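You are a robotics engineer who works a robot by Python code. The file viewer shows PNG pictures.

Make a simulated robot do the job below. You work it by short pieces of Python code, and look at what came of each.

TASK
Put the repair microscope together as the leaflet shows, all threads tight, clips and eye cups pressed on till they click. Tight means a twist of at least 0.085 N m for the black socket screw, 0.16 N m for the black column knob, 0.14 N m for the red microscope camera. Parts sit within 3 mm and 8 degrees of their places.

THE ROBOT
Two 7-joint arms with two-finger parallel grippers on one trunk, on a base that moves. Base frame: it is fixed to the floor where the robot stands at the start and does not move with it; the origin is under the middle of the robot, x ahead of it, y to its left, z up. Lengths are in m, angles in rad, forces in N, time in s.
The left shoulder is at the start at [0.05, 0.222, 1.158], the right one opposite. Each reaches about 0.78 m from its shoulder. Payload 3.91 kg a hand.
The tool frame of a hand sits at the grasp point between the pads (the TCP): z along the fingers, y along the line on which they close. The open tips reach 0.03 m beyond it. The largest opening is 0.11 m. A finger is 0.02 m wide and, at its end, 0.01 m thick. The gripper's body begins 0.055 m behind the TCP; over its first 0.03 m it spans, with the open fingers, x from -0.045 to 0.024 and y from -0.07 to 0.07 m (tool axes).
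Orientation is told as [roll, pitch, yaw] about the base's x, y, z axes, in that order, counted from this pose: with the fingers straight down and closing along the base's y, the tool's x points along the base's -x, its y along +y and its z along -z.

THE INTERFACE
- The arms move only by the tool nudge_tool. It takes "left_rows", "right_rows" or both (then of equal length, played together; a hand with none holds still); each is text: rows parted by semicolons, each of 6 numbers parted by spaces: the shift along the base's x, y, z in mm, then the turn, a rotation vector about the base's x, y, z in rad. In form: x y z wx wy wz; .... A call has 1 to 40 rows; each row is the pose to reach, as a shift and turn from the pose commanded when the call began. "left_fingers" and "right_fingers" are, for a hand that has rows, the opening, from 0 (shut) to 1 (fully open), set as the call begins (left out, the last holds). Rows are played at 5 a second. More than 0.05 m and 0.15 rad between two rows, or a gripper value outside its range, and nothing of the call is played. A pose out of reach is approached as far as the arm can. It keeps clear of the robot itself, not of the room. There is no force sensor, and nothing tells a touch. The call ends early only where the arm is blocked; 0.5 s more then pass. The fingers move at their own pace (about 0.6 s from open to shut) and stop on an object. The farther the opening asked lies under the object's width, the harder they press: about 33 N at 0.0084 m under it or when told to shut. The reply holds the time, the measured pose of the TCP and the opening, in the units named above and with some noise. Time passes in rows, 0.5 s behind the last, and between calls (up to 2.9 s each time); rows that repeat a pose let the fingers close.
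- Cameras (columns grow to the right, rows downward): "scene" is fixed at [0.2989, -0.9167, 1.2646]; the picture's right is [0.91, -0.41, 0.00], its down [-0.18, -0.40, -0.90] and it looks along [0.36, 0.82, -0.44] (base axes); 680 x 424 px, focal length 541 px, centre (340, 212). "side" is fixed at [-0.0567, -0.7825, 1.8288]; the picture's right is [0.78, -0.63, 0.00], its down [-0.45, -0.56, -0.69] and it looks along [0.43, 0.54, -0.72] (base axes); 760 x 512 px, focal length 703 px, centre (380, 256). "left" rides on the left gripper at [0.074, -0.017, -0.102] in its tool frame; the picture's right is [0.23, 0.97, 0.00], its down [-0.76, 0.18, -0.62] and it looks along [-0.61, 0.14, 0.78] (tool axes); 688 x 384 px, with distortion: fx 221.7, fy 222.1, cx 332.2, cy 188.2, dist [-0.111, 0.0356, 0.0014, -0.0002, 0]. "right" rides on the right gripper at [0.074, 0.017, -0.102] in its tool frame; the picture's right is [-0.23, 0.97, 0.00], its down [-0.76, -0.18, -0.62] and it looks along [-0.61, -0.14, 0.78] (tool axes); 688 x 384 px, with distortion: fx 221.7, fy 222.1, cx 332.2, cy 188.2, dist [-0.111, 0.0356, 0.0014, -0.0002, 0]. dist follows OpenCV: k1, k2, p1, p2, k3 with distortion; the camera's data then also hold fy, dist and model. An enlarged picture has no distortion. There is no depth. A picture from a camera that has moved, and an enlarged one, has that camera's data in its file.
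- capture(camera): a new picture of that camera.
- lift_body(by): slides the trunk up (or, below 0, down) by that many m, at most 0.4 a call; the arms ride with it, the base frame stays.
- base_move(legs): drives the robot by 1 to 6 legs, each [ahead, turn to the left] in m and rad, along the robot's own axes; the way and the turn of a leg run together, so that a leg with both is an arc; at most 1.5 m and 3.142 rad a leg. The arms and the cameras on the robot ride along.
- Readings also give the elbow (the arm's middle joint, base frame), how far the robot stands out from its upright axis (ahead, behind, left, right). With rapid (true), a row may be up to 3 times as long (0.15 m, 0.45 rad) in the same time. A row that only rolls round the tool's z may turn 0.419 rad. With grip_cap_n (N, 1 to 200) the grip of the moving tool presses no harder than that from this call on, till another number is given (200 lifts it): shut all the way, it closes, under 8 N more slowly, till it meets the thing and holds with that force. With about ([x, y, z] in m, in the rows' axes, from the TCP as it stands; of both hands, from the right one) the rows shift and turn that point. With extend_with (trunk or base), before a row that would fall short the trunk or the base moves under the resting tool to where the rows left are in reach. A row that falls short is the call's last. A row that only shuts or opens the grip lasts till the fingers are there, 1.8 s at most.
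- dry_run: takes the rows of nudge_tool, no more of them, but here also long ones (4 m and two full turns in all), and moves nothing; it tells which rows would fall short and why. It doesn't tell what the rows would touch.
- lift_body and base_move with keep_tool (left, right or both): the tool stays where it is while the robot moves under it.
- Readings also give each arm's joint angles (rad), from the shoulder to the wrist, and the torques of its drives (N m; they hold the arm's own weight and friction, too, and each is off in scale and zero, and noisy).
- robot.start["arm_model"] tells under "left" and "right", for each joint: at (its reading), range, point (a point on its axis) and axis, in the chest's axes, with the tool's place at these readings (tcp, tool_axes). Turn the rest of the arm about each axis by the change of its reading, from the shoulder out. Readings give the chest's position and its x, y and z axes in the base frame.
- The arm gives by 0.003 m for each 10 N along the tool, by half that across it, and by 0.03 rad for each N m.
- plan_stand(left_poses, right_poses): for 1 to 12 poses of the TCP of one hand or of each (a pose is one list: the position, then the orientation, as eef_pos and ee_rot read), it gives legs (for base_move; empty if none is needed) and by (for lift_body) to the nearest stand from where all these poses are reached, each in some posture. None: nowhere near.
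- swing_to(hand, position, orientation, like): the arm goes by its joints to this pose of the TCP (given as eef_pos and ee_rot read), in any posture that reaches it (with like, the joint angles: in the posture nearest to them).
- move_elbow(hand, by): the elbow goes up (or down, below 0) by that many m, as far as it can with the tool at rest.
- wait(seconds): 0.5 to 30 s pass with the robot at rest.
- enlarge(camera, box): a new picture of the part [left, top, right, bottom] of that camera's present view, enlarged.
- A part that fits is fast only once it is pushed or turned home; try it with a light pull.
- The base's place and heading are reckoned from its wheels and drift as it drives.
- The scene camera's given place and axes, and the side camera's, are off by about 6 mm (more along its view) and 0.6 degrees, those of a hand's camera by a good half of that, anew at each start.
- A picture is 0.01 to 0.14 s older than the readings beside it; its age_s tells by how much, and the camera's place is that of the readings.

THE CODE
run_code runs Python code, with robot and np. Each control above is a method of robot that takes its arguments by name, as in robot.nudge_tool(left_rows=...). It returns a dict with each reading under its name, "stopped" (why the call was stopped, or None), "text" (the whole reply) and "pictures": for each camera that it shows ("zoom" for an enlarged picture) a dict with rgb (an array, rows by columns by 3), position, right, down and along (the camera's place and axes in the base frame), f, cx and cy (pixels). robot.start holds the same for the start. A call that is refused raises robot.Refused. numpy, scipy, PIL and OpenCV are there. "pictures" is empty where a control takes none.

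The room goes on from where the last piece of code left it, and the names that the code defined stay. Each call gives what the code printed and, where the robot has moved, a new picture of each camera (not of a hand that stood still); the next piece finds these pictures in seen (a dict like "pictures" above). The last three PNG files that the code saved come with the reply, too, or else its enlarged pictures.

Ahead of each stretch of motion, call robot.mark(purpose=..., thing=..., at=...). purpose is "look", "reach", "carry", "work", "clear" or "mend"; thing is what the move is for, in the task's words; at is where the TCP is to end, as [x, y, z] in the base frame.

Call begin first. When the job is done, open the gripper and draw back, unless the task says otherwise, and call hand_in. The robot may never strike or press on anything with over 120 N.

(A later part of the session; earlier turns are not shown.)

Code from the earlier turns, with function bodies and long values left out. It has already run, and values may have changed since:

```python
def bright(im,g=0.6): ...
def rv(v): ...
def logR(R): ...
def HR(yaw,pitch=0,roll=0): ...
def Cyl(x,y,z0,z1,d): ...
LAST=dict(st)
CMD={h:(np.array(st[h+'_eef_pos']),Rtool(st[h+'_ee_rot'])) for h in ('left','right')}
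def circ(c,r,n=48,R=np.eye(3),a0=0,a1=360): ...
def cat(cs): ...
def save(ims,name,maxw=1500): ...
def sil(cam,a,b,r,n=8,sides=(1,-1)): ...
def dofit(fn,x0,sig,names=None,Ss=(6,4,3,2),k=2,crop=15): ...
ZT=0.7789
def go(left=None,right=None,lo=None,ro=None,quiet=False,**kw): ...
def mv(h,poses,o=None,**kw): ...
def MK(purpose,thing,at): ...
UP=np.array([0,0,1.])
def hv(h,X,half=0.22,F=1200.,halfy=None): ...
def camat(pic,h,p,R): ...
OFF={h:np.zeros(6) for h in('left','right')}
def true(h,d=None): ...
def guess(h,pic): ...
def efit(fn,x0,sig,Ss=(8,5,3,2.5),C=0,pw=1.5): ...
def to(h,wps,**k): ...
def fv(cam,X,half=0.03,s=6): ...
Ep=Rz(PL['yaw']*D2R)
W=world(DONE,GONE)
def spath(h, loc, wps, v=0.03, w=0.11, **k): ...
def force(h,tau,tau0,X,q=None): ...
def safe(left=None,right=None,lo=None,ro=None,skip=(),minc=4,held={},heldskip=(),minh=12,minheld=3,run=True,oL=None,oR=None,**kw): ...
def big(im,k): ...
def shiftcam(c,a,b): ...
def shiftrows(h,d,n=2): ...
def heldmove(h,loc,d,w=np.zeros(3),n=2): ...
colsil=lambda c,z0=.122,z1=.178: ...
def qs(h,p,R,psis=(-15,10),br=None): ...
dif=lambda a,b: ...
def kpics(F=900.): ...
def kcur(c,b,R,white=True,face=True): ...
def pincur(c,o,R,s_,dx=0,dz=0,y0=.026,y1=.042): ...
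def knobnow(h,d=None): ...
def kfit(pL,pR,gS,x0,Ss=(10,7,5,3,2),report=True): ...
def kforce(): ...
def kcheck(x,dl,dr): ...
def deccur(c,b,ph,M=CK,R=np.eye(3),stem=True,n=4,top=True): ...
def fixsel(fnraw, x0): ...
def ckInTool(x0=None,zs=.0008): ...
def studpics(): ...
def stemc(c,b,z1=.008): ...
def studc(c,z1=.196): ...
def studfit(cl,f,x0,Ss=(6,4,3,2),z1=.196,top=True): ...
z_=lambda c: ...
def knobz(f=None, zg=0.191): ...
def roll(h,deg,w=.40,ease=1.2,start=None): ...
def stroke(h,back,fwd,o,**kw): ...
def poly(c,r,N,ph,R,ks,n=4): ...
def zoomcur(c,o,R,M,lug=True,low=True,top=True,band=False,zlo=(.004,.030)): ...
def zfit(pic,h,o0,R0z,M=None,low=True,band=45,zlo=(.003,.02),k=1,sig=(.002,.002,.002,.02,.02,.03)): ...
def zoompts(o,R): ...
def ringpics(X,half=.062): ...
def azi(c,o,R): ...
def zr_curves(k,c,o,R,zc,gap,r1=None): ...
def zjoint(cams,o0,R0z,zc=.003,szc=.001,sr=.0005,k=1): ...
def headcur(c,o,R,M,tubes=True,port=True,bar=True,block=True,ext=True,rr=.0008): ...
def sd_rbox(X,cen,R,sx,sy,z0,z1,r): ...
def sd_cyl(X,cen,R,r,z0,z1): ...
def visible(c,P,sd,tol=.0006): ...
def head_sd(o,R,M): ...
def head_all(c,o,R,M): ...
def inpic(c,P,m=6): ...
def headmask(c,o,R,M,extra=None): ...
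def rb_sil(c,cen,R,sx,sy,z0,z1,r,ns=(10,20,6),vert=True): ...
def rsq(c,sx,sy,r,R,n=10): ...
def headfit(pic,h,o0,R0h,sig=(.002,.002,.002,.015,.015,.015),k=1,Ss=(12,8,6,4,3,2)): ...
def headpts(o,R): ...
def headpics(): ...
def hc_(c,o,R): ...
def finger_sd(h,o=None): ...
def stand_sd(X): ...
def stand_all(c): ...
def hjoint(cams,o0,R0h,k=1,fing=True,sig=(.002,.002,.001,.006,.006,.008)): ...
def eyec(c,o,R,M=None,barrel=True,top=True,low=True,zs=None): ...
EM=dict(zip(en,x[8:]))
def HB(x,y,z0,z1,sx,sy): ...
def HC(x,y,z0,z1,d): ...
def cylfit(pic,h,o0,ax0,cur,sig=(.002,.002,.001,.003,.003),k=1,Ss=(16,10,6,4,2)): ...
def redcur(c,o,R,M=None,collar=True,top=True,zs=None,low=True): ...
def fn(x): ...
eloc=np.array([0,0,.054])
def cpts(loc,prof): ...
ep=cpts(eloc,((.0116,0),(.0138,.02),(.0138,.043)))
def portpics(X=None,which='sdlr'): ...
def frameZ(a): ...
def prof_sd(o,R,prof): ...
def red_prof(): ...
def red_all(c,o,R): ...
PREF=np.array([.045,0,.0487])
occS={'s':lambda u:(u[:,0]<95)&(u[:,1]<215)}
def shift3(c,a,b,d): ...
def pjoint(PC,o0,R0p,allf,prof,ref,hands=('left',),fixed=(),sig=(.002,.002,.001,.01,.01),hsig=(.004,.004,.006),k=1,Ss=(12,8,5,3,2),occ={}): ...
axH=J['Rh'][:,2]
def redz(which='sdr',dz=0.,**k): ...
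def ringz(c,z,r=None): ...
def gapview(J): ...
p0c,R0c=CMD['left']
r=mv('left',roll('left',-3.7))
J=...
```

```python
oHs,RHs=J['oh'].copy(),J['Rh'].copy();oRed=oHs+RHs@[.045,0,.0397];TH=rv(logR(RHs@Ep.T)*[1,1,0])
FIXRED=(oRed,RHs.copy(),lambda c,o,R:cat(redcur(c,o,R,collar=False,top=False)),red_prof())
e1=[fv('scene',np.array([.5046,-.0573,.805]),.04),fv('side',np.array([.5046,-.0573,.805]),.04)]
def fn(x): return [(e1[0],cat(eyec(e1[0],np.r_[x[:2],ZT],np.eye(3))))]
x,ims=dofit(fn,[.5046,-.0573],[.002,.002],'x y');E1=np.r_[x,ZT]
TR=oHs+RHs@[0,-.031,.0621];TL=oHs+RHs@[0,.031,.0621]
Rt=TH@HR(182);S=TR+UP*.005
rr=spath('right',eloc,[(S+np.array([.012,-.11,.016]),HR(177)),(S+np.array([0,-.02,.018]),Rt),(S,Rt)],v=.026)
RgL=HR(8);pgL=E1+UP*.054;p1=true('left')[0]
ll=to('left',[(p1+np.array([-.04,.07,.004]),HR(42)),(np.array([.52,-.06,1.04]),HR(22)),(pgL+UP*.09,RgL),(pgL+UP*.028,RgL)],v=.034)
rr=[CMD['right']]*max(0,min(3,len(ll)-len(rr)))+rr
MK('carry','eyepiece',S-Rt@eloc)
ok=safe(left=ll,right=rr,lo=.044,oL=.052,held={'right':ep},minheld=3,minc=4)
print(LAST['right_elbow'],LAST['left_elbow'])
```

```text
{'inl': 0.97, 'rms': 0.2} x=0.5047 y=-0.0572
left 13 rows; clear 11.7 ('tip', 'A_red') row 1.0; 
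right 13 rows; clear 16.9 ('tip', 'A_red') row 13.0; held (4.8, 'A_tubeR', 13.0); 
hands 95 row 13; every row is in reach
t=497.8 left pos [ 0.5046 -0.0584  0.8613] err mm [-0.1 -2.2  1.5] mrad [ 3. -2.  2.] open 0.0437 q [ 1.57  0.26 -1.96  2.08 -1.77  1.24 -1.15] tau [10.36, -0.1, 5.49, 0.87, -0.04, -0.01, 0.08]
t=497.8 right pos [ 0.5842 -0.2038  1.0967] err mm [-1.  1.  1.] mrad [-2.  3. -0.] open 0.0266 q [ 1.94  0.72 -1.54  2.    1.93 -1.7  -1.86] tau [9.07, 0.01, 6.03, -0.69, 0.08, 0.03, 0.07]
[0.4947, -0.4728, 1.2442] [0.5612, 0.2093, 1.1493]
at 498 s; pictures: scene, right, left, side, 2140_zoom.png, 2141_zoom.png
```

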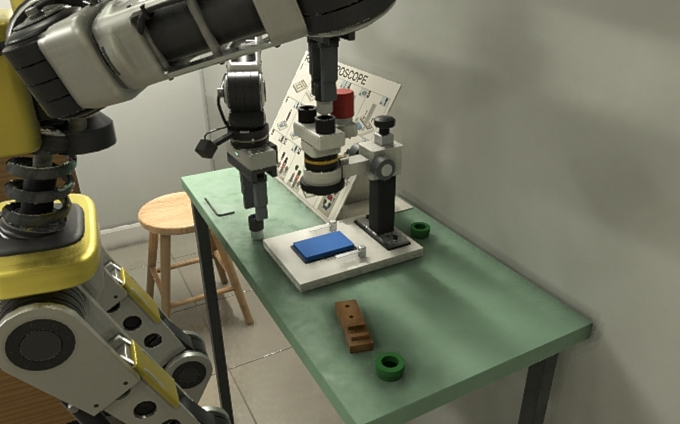

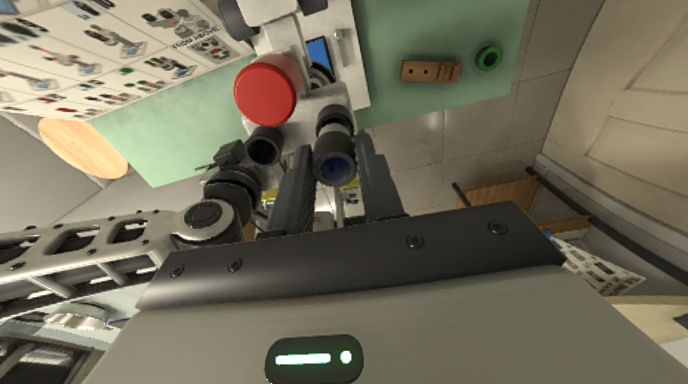

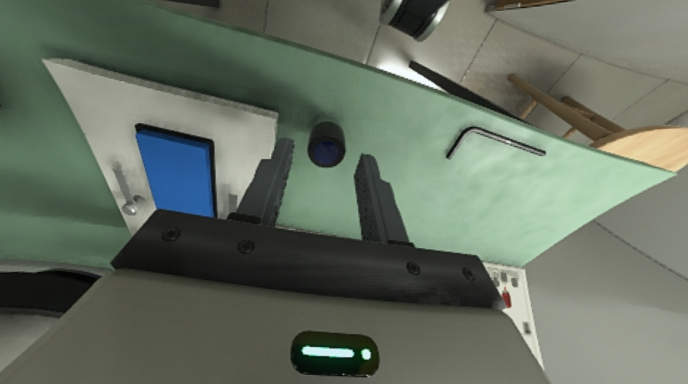

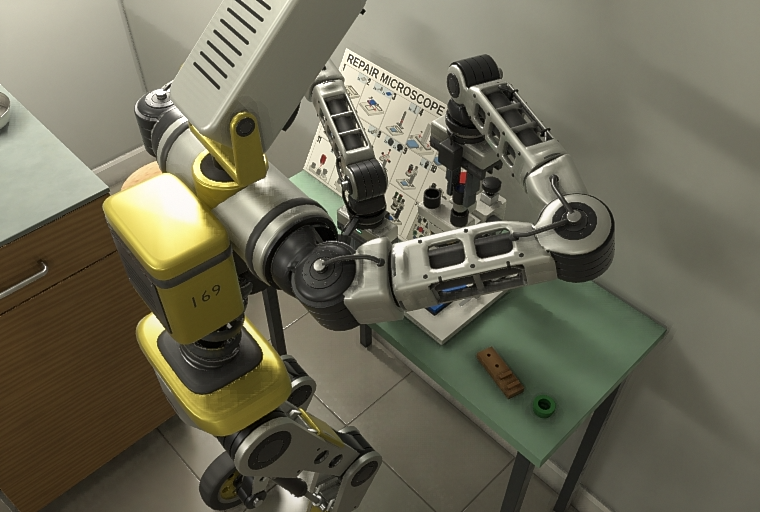

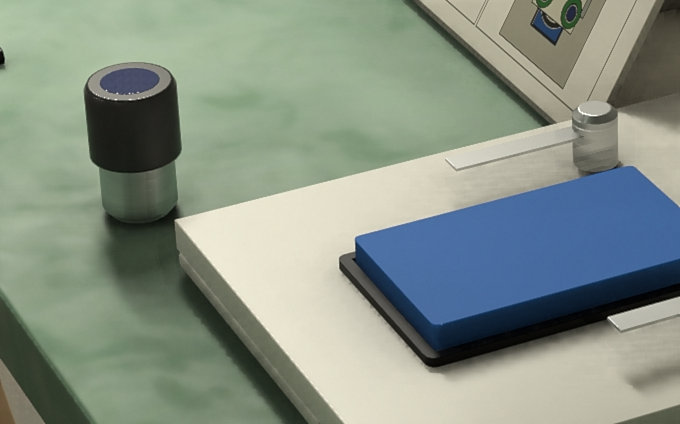

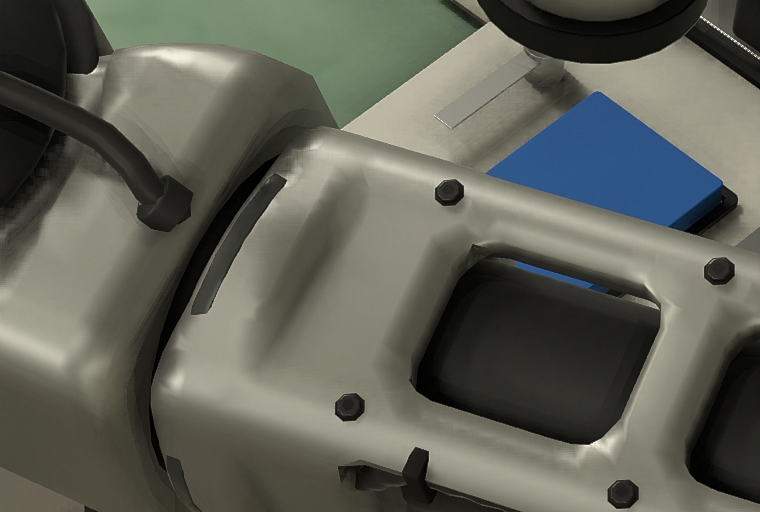

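```python
def eye_prof(): return [(EM['rb'],.002,EM['z0']),(EM['r'],EM['z0'],EM['z1']-.001)]
def eye_all(c,o,R):
    P=lambda x,y,z:o+R@[x,y,z];a=azi(c,o,R)
    return cat([sil(c,P(0,0,EM['z0']+.002),P(0,0,EM['z1']-.004),EM['r'],8),circ(P(0,0,EM['z0']),EM['r'],14,R,a0=a-60,a1=a+60),circ(P(0,0,EM['z1']),EM['rl'],20,R),sil(c,P(0,0,.004),P(0,0,EM['z0']-.002),EM['rb'],14)])
def tubepics(X,h,which='sd',half=.05):
    o={}
    if 's' in which: o['s']=fv('scene',X,half)
    if 'd' in which: o['d']=fv('side',X,half*1.1)
    r=hv(h,X,.36,1300.,.34);OFF[h]=guess(h,r);o[h[0]]=camat(r,h,*true(h))
    return o
REFR=np.array([0,-.031,.0621]);REFL=np.array([0,.031,.0621])
PC=tubepics(TR+Ep@[.004,.012,.004],'right');p,R=true('right')
J=pjoint(PC,p+R@eloc,frameZ(-R[:,2]),eye_all,eye_prof(),REFR,hands=('right',),fixed=[FIXRED])
save([big(J['ims'][0],1.8),big(J['ims'][1],1.8)],'a.png',1800);save(J['ims'][2:],'b.png')
pl_=hv('left',E1+UP*.03,.2,1800.);OFF['left']=guess('left',pl_)
p,R=true('left');e1l,_,i2=cylfit(pl_,'left',(E1-p)@R,R.T@UP,lambda c,o,R:eyec(c,o,R,barrel=False));E12=p+R@e1l;print(e1l,E12)
```

```text
{'inl': 0.76, 'rms': 0.44} x=0.0012 y=0.0005 z=0.0010 rx=0.0024 ry=0.0033 hx=0.0015 hy=0.0017 hz=-0.0016 sa=-0.0003 sb=-0.0008 sc=-0.0002 da=-0.0005 db=-0.0010 dc=0.0004 ra=-0.0007 rb=-0.0008 rc=-0.0003
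part rel. ref mm [-0.15  0.72  6.38] tilt rel. head mrad [3.9 6.3] head mrad [-2.  -7.9 -1.5]
{'inl': 0.74, 'rms': 0.5} x=0.0005 y=-0.0010 z=-0.0017 rx=-0.0001 ry=-0.0006
[0.0011 0.0001 0.0803] [ 0.5044 -0.0583  0.7806]
at 498 s; pictures: a.png, b.png
```

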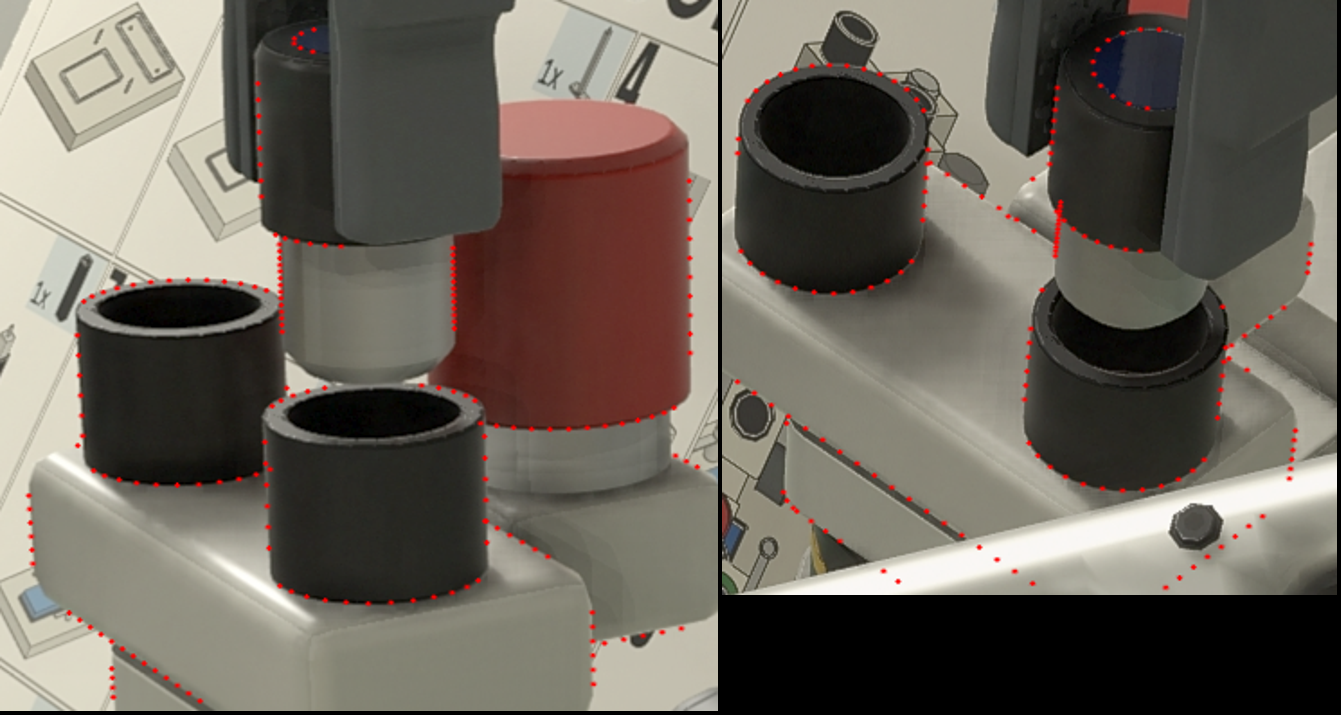

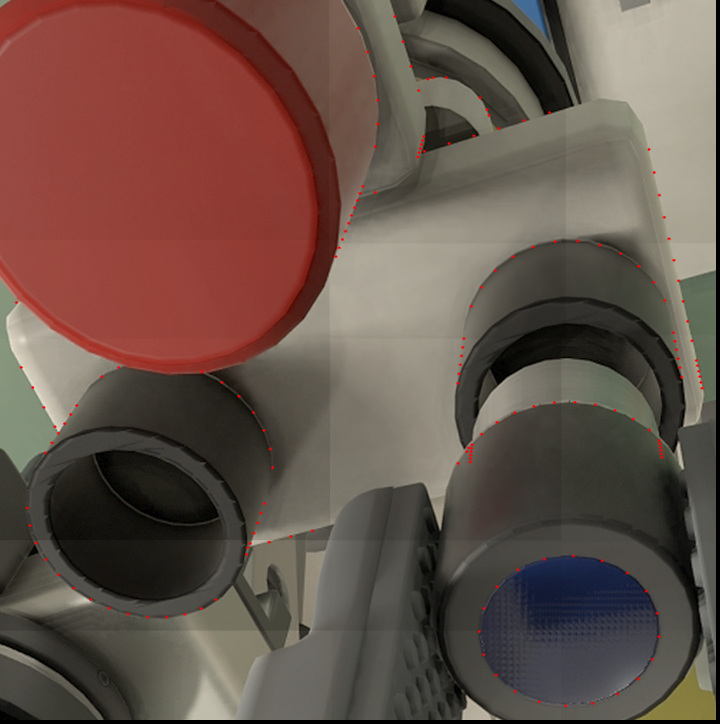

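```python
axH=RHs[:,2];tau0=np.array(LAST['right_joint torques']);dep=J['d'][2]
rr=heldmove('right',eloc,Ep@[.0001,-.0006,0]-axH*.005,Ep@[-.003,-.005,0],1);rr+=[(rr[0][0]-axH*d,rr[0][1]) for d in(.004,.008)]
pl,Rl=CMD['left'];ll=shiftrows('left',Rl@[.0008,0,.0266],3)
MK('carry','eyepiece',TR+UP*.034)
go(left=ll,right=rr)
print(force('right',LAST['right_joint torques'],tau0,TR)[0])
PC={'s':fv('scene',TR+Ep@[.004,.012,.004],.05)};p,R=true('right')
J=pjoint(PC,p+R@eloc+Ep@[.001,.0005,.001],frameZ(-R[:,2]),eye_all,eye_prof(),REFR,hands=('right',),fixed=[FIXRED],sig=(.0007,.0007,.003,.005,.005))
save([big(J['ims'][0],1.8)],'a.png',1800)
```

```text
t=498.8 left pos [ 0.5039 -0.0573  0.8345] err mm [-0.1 -0.9  1.3] mrad [ 1. -3.  2.] open 0.0437 q [ 1.52  0.24 -2.02  2.04 -1.84  1.19 -1.14] tau [10.01, -1.9, 5.1, 0.78, -0.01, -0.05, 0.08]
t=498.8 right pos [ 0.5851 -0.2048  1.0825] err mm [-0.1  0.5 -0.2] mrad [ 0.  1. -1.] open 0.0266 q [ 1.91  0.73 -1.57  2.03  1.89 -1.66 -1.85] tau [9.35, 0.09, 6.02, -0.91, -0.02, -0.01, 0.06]
[-0.4054  0.2919 -0.369 ]
{'inl': 0.73, 'rms': 0.32} x=0.0001 y=-0.0001 z=-0.0002 rx=0.0008 ry=0.0014 hx=0.0019 hy=0.0000 hz=-0.0018 sa=-0.0003 sb=-0.0009 sc=-0.0004
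part rel. ref mm [-0.15 -0.01 -6.82] tilt rel. head mrad [-1.  1.] head mrad [-1.6 -9.6 -1.7]
at 499 s; pictures: scene, right, left, side, a.png
```

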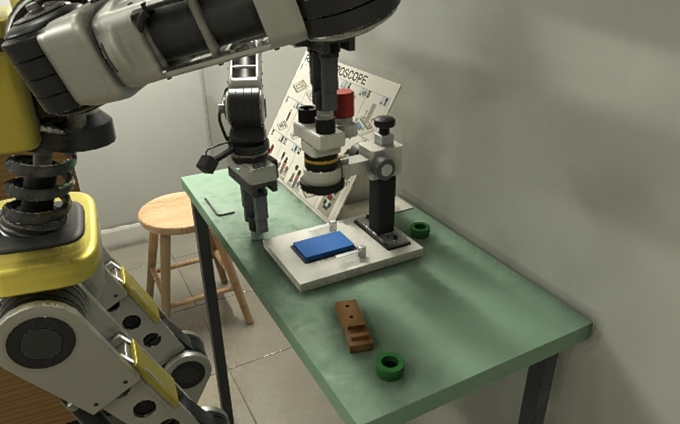

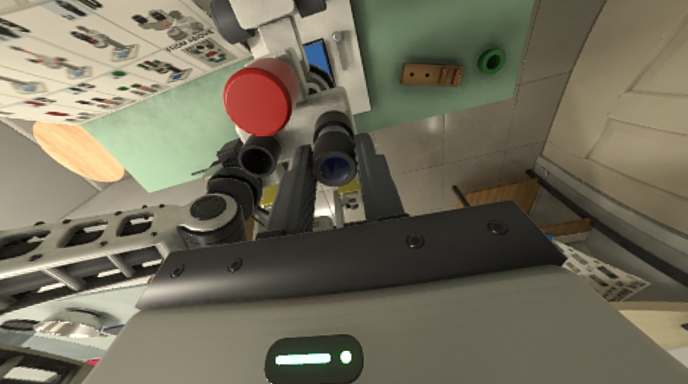

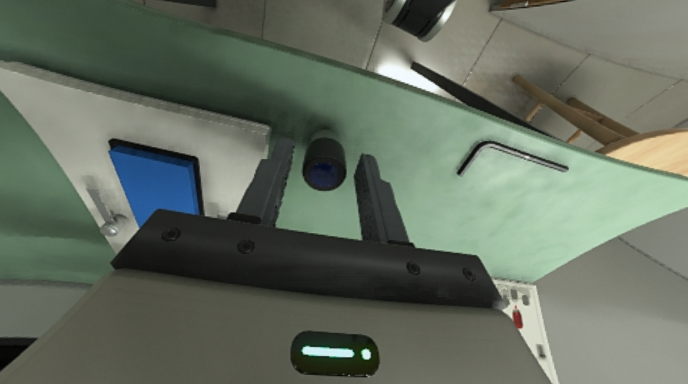

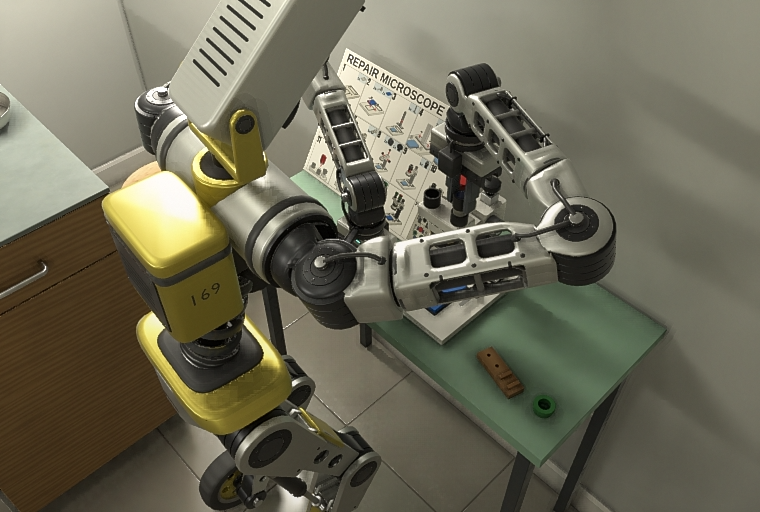

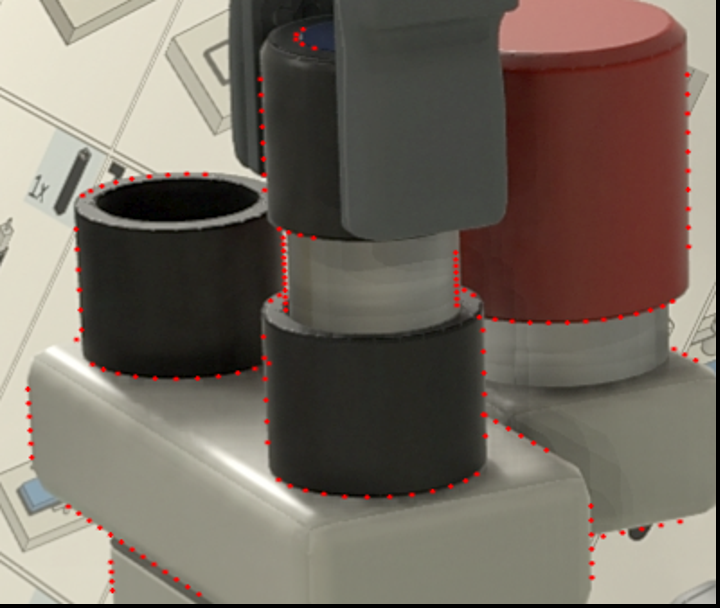

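```python
p0c,R0c=CMD['right']
go(left=[CMD['left']]*3,right=[(p0c-axH*d,R0c) for d in(.006,.0112,.0141)],lo=0.)
print(force('right',LAST['right_joint torques'],tau0,TR)[0])
PC={'s':fv('scene',TR+Ep@[.004,.012,.004],.05)};p,R=true('right')
J=pjoint(PC,p+R@eloc+Ep@[.001,.0005,.0015],frameZ(-R[:,2]),eye_all,eye_prof(),REFR,hands=('right',),fixed=[FIXRED],sig=(.0007,.0007,.003,.005,.005))
pl_=hv('left',E1+UP*.03,.22,1700.);OFF['left']=guess('left',pl_)
e1l,e1R,i2=cylfit(pl_,'left',np.array([0,0,.054]),np.array([0,0,-1.]),lambda c,o,R:eyec(c,o,R,barrel=False),sig=(.001,.001,.001,.004,.004));print(e1l,e1R[:,2])
save([big(bright(PC['s']['rgb']),1.8)]+i2,'a.png',1800)
```

```text
t=499.6 left pos [ 0.5039 -0.0573  0.8344] err mm [-0.1 -0.9  1.2] mrad [ 1. -3.  2.] open 0.0265 q [ 1.52  0.24 -2.02  2.04 -1.84  1.19 -1.14] tau [10.69, -0.91, 5.45, 0.98, 0.06, 0.05, 0.06]
t=499.6 right pos [ 0.5849 -0.2041  1.0697] err mm [-0.5  1.2  1.1] mrad [ 0.  0. -1.] open 0.0266 q [ 1.88  0.73 -1.58  2.04  1.86 -1.64 -1.84] tau [8.94, 0.2, 5.89, -0.39, 0.02, 0.05, 0.09]
[-0.1536  0.0058  0.6748]
{'inl': 0.82, 'rms': 0.33} x=0.0002 y=-0.0001 z=-0.0013 rx=0.0003 ry=0.0003 hx=0.0022 hy=-0.0001 hz=-0.0022 sa=-0.0003 sb=-0.0009 sc=-0.0005
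part rel. ref mm [ -0.03  -0.07 -21.56] tilt rel. head mrad [-1.8  0. ] head mrad [-1.3 -9.7 -2.2]
{'inl': 0.64, 'rms': 0.41} x=0.0000 y=-0.0001 z=-0.0003 rx=-0.0006 ry=-0.0018
[ 0.     -0.0001  0.0537] [ 0.0018 -0.0006 -1.    ]
at 500 s; pictures: scene, right, left, side, a.png
```

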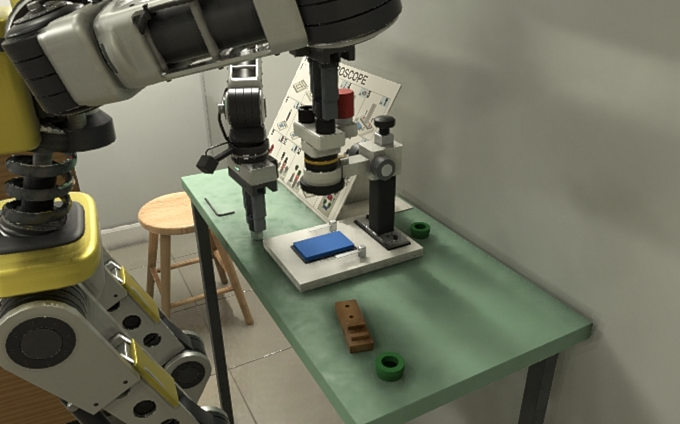

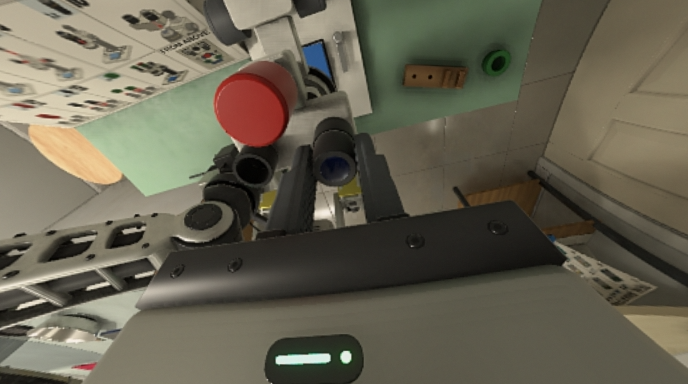

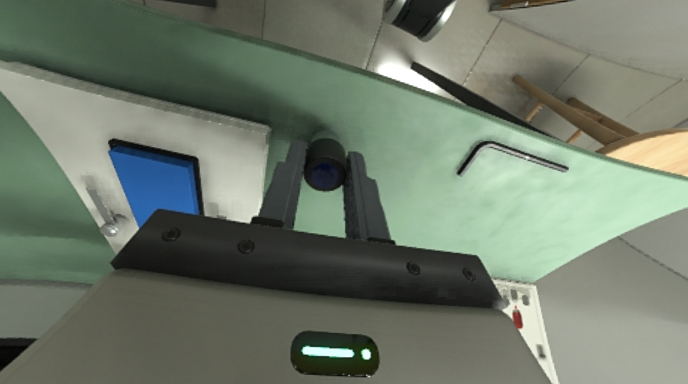

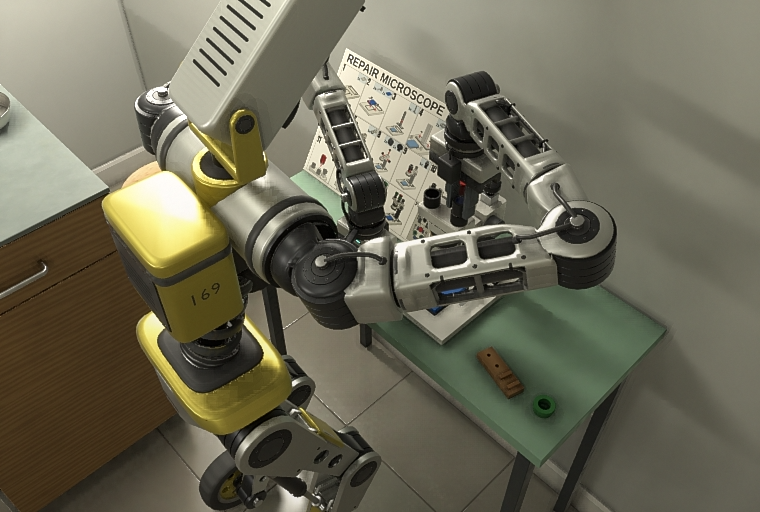

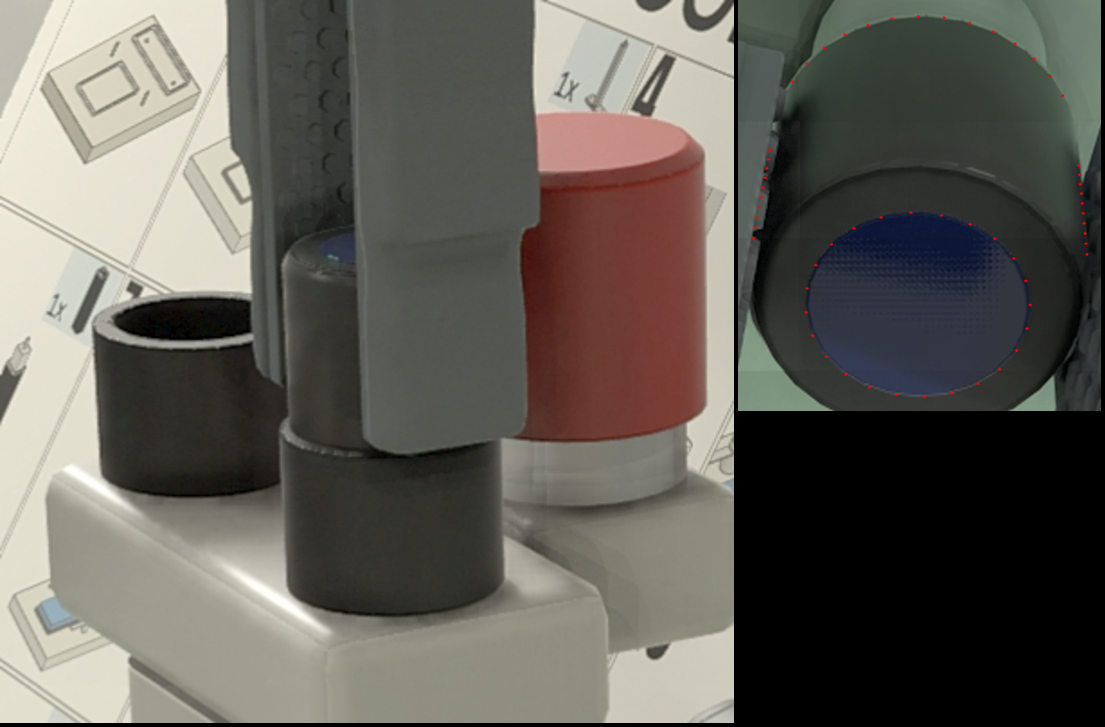

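```python
C1=np.array([.5633,-.4648,ZT]);C2=np.array([.783,-.1693,ZT])
c1=[fv('scene',C1+UP*.008,.032),fv('side',C1+UP*.008,.032),camat(hv('right',C1+UP*.008,.09,3500.),'right',*true('right'))]
c2=[fv('scene',C2+UP*.008,.032),fv('side',C2+UP*.008,.032)]
save([big(bright(c['rgb']),k) for c,k in zip(c1+c2,(2,3,1,2.5,3))],'a.png',1800)
```

```text
at 500 s; pictures: a.png
```

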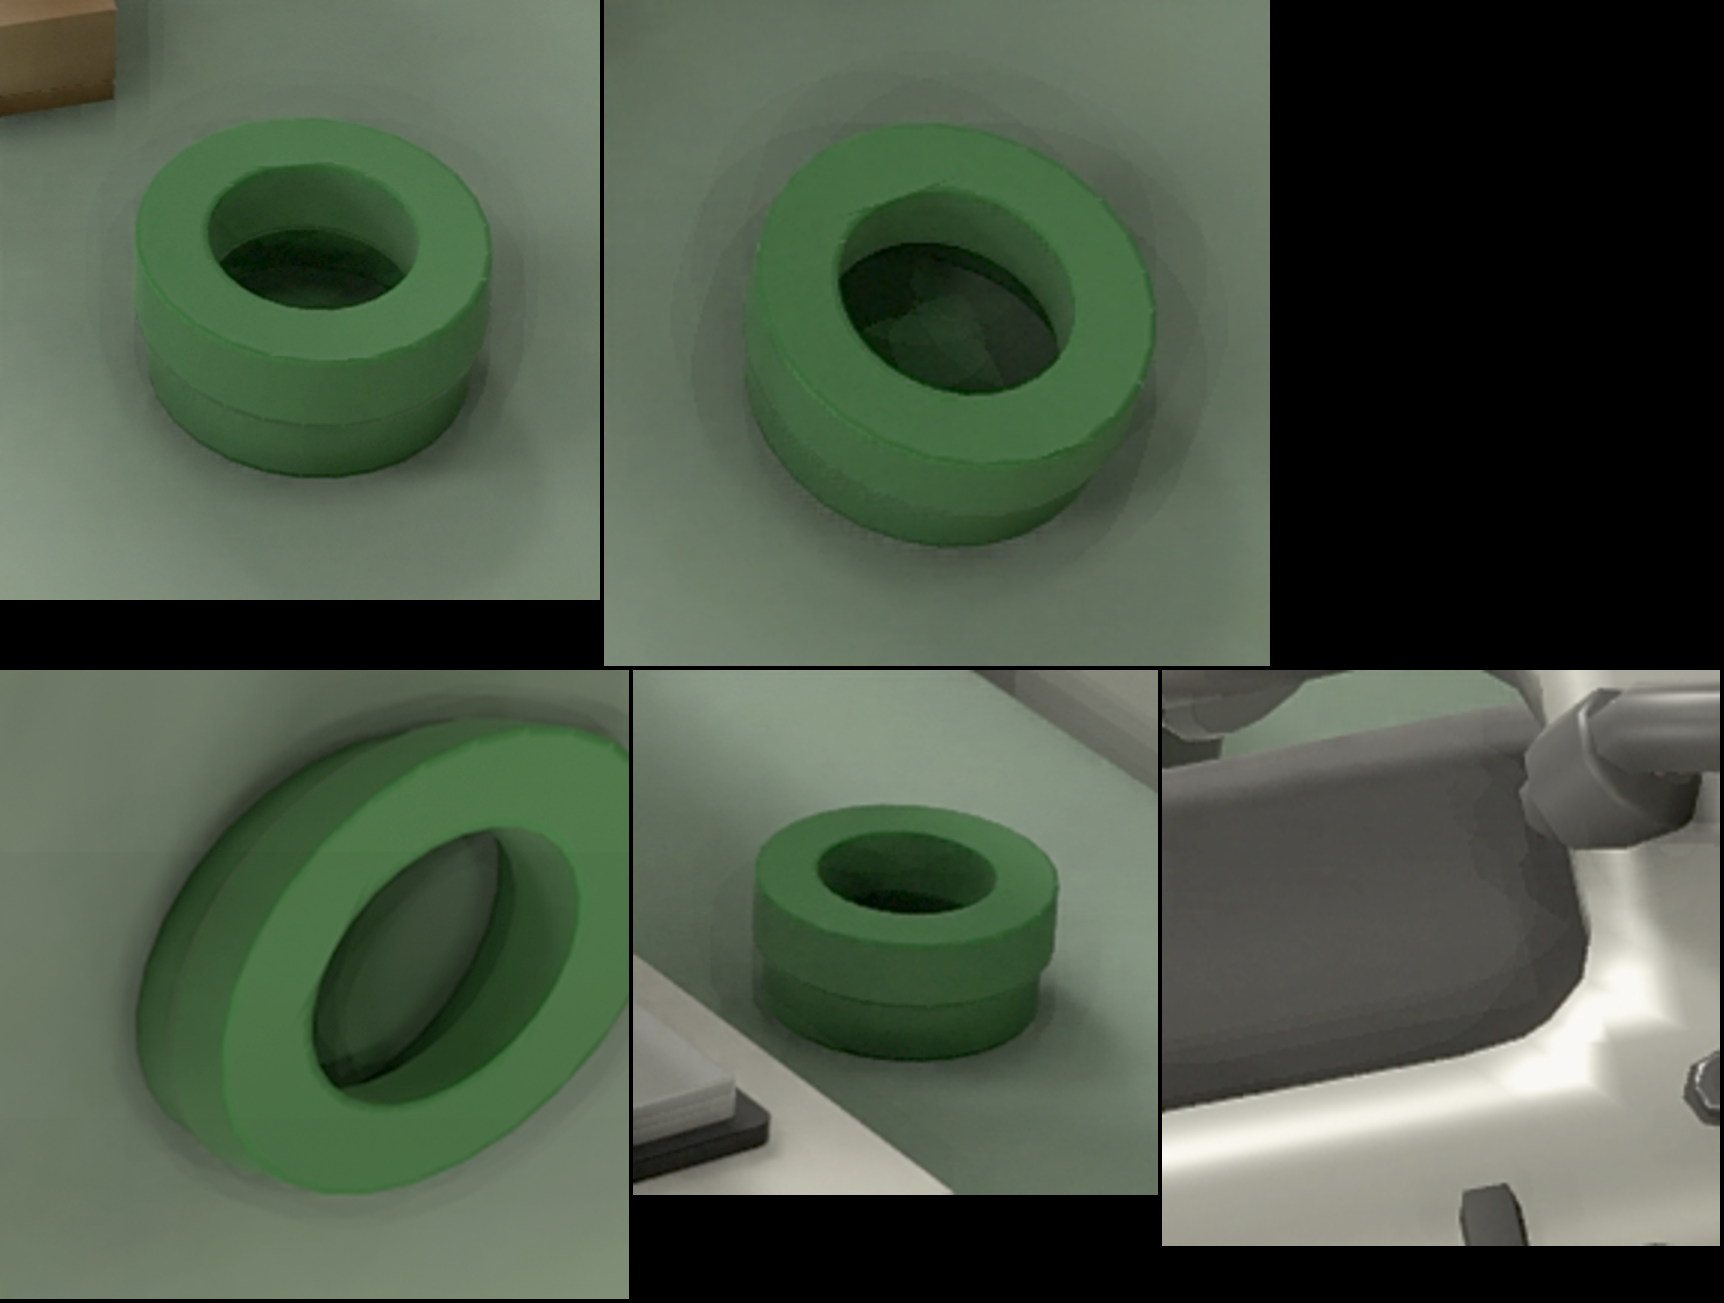

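```python
CM=dict(r=.0187,z0=.008,z1=.017,rh=.011,rs=.0172)
def cupc(c,o,R,M=None,skirt=True,inner=True):
    M=M or CM;P=lambda x,y,z:o+R@[x,y,z];a=azi(c,o,R)
    cs=[circ(P(0,0,M['z1']),M['rh'],20,R),circ(P(0,0,M['z1']),M['r'],16,R,a0=a+100,a1=a+260),sil(c,P(0,0,M['z0']+.0005),P(0,0,M['z1']-.0005),M['r'],5),circ(P(0,0,M['z1']),M['r'],12,R,a0=a-60,a1=a+60),circ(P(0,0,M['z0']),M['r'],12,R,a0=a-60,a1=a+60)]
    if skirt: cs+=[circ(o,M['rs'],18,R,a0=a-65,a1=a+65)]
    if inner: cs+=[circ(P(0,0,M['z0']),M['rh'],8,R,a0=a+145,a1=a+215)]
    return cs
cn=list(CM)
def fn(x):
    M=dict(zip(cn,x[10:]));o=np.r_[x[:2],ZT];o2=np.r_[x[2:4],ZT]
    return [(shiftcam(c,*x[4+2*i:6+2*i]),cat(cupc(c,o,np.eye(3),M))) for i,c in enumerate(c1)]+[(c2[0],cat(cupc(c2[0],o2,np.eye(3),M)))]
x=np.r_[C1[:2],C2[:2],np.zeros(6),[CM[k] for k in cn]]
x,i=efit(fn,x,[.002]*4+[.0005]*4+[.0015]*2+[.0001]*5,(30,20,12,8),C=0)
x,ims=dofit(fn,x,[.002]*4+[.0005]*4+[.0015]*2+[.001]*5,'x y x2 y2 a b c d e f '+' '.join(cn),Ss=(10,6,4,3,2),k=1)
CM=dict(zip(cn,x[10:]));C1=np.r_[x[:2],ZT];C2=np.r_[x[2:4],ZT]
save([big(ims[0],2),big(ims[1],2),ims[2],big(ims[3],2)],'a.png',1900)
```

```text
{'inl': 0.81, 'rms': 0.38} x=0.5627 y=-0.4648 x2=0.7831 y2=-0.1693 a=-0.0005 b=0.0001 c=-0.0003 d=0.0002 e=0.0014 f=-0.0017 r=0.0184 z0=0.0082 z1=0.0171 rh=0.0109 rs=0.0169
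at 500 s; pictures: a.png
```

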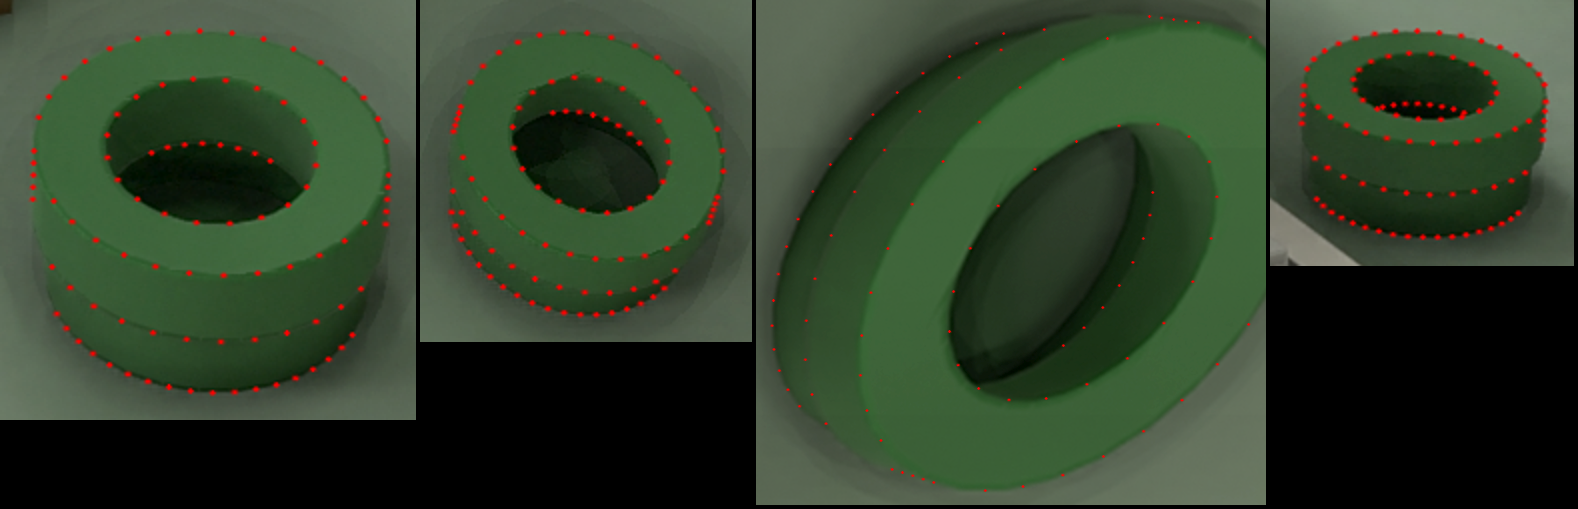

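```python
W['cup1']=Cyl(C1[0],C1[1],ZT,ZT+.0171,.037);W['cup2']=Cyl(C2[0],C2[1],ZT,ZT+.0171,.037)
W['A_eyeR']=HC(0,-.031,.062,.0862,.0276);W.pop('eye1',None)
p0,_=true('right');MK('clear','eyepiece',p0+UP*.03)
ok=safe(right=[CMD['right']]+shiftrows('right',UP*.030,2),ro=.042,skip=('A_eyeR',),minc=2,quiet=True)
RgR=HR(165);pgR=C1+UP*.033;print(qs('right',pgR,RgR))
if ok:
    p1=true('right')[0]
    rr=to('right',[(p1+np.array([-.003,-.085,.002]),HR(178)),(np.array([.567,-.43,.99]),HR(169)),(pgR+UP*.075,RgR),(pgR+UP*.03,RgR)],v=.035)
    Rt=TH@HR(8);S=TL+UP*.005;b=np.r_[E12[:2],ZT]
    ll=spath('left',eloc,[(b+UP*.12,RgL),(np.array([.53,-.08,1.05]),RgL),(S+np.array([-.014,.016,.02]),Rt),(S+UP*.010,Rt),(S,Rt)],v=.03)
    MK('carry','eyepiece',S-Rt@eloc)
    ok=safe(left=ll,right=rr,ro=.054,held={'left':ep},heldskip=('table',),minheld=3,minc=4)
print(LAST['right_elbow'],LAST['left_elbow'])
```

```text
right 3 rows; clear 6.2 ('tip', 'A_tubeR') row 0.5; 
hands 89 row 1; every row is in reach
[[1.9, 1.2, -1.3, -2.4], [1.9, 1.4, -1.0, -2.3]]
left 15 rows; clear 16.9 ('tip', 'A_red') row 15.0; held (4.5, 'A_tubeL', 15.0); 
right 15 rows; clear 9.1 ('tip', 'A_eyeR') row 1.5; 
hands 96 row 1; every row is in reach
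t=504.2 left pos [ 0.5812 -0.1423  1.0956] err mm [ 0.2 -1.4  1.3] mrad [-1.  4.  1.] open 0.0265 q [ 1.94  0.05 -1.56  1.56 -1.2   1.6  -1.49] tau [11.73, 2.64, 6.18, -1.57, 0.07, 0.09, 0.09]
t=504.2 right pos [ 0.5637 -0.4665  0.8407] err mm [ 0.3 -0.3 -0.9] mrad [-3. -2.  5.] open 0.0544 q [ 1.4   1.45 -1.84  1.96  1.37 -1.18 -2.33] tau [5.77, 2.3, 5.96, 1.77, 0.12, -0.05, 0.08]
[0.3275, -0.5889, 1.144] [0.5453, 0.1469, 1.268]
at 504 s; pictures: scene, right, left, side
```

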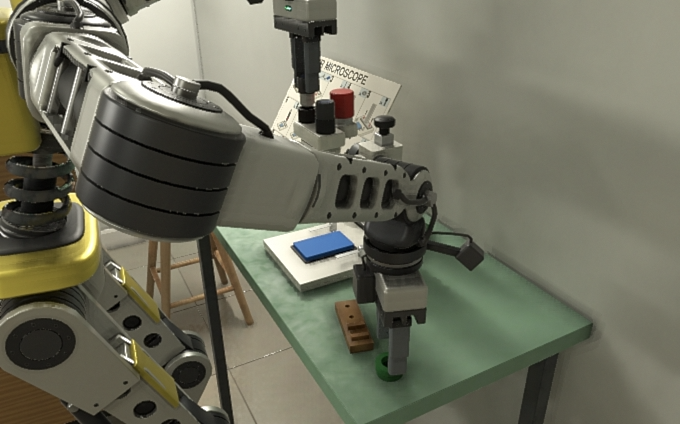

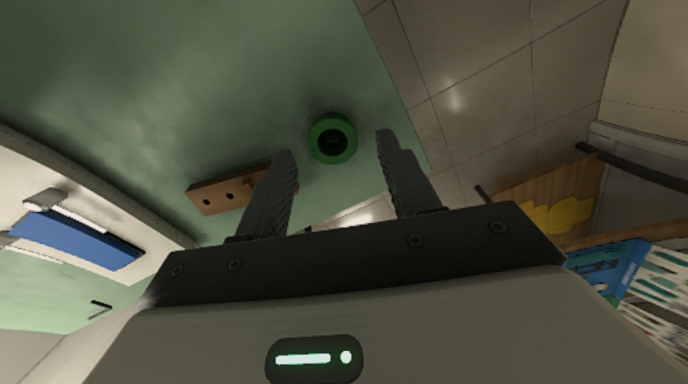

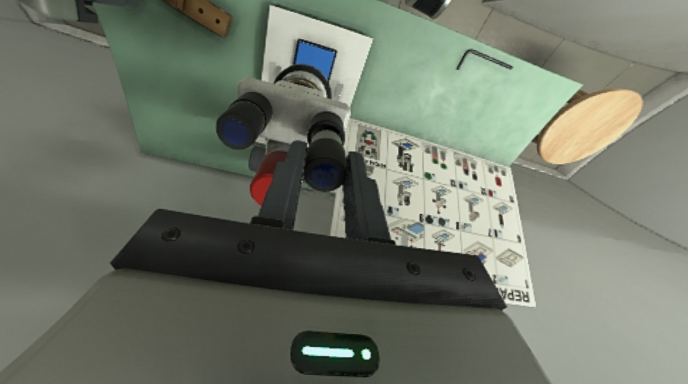

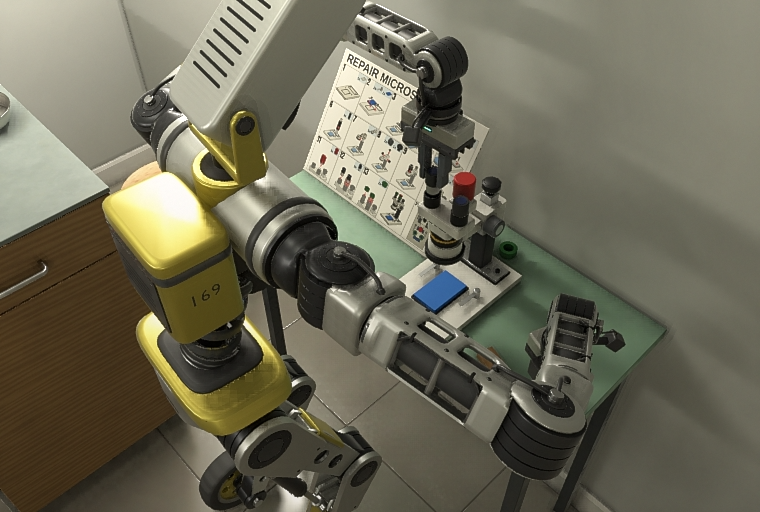

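```python
def seated_all(c,o,R):
    P=lambda x,y,z:o+R@[x,y,z]
    return cat([sil(c,P(0,0,EM['z0']+.003),P(0,0,EM['z1']-.004),EM['r'],8),circ(P(0,0,EM['z1']),EM['rl'],20,R)])
oER=oHs+RHs@[0,-.031,.0621-EM['z0']];FIXER=(oER,RHs.copy(),seated_all,eye_prof())
PC=tubepics(TL+Ep@[.004,-.016,.004],'left');p,R=true('left')
J=pjoint(PC,p+R@eloc,frameZ(-R[:,2]),eye_all,eye_prof(),REFL,hands=('left',),fixed=[FIXRED,FIXER])
save([big(J['ims'][0],1.8),big(J['ims'][1],1.8)],'a.png',1800)
pr_=hv('right',C1+UP*.01,.2,1800.);OFF['right']=guess('right',pr_)
p,R=true('right');cl0,_,i2=cylfit(pr_,'right',(C1-p)@R,R.T@UP,lambda c,o,R:cupc(c,o,R));C12=p+R@cl0;print(cl0,C12)
c2=[c2[0],fv('side',C2+UP*.008,.032)]
x,i3=dofit(lambda x:[(shiftcam(c,*x[2+2*i:4+2*i]),cat(cupc(c,np.r_[x[:2],ZT],np.eye(3)))) for i,c in enumerate(c2)],np.r_[C2[:2],np.zeros(4)],[.002,.002]+[.0005]*4,'x y a b c d',Ss=(10,6,4,2));C2=np.r_[x[:2],ZT]
save(J['ims'][2:]+i2+i3,'b.png')
```

```text
{'inl': 0.81, 'rms': 0.48} x=0.0004 y=0.0009 z=-0.0006 rx=0.0003 ry=-0.0060 hx=0.0038 hy=0.0005 hz=-0.0007 sa=-0.0004 sb=-0.0007 sc=-0.0000 da=-0.0007 db=-0.0009 dc=0.0003 la=0.0008 lb=-0.0001 lc=0.0012
part rel. ref mm [1.17 0.74 4.01] tilt rel. head mrad [-4.7  0.6] head mrad [ 0.3 -9.1 -0.6]
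{'inl': 0.78, 'rms': 0.43} x=0.0007 y=0.0000 z=-0.0013 rx=0.0003 ry=0.0001
[-0.0003 -0.0016  0.0611] [ 0.5634 -0.465   0.7802]
{'inl': 0.93, 'rms': 0.31} x=0.7830 y=-0.1693 a=-0.0000 b=0.0000 c=0.0000 d=-0.0000
at 504 s; pictures: a.png, b.png
```

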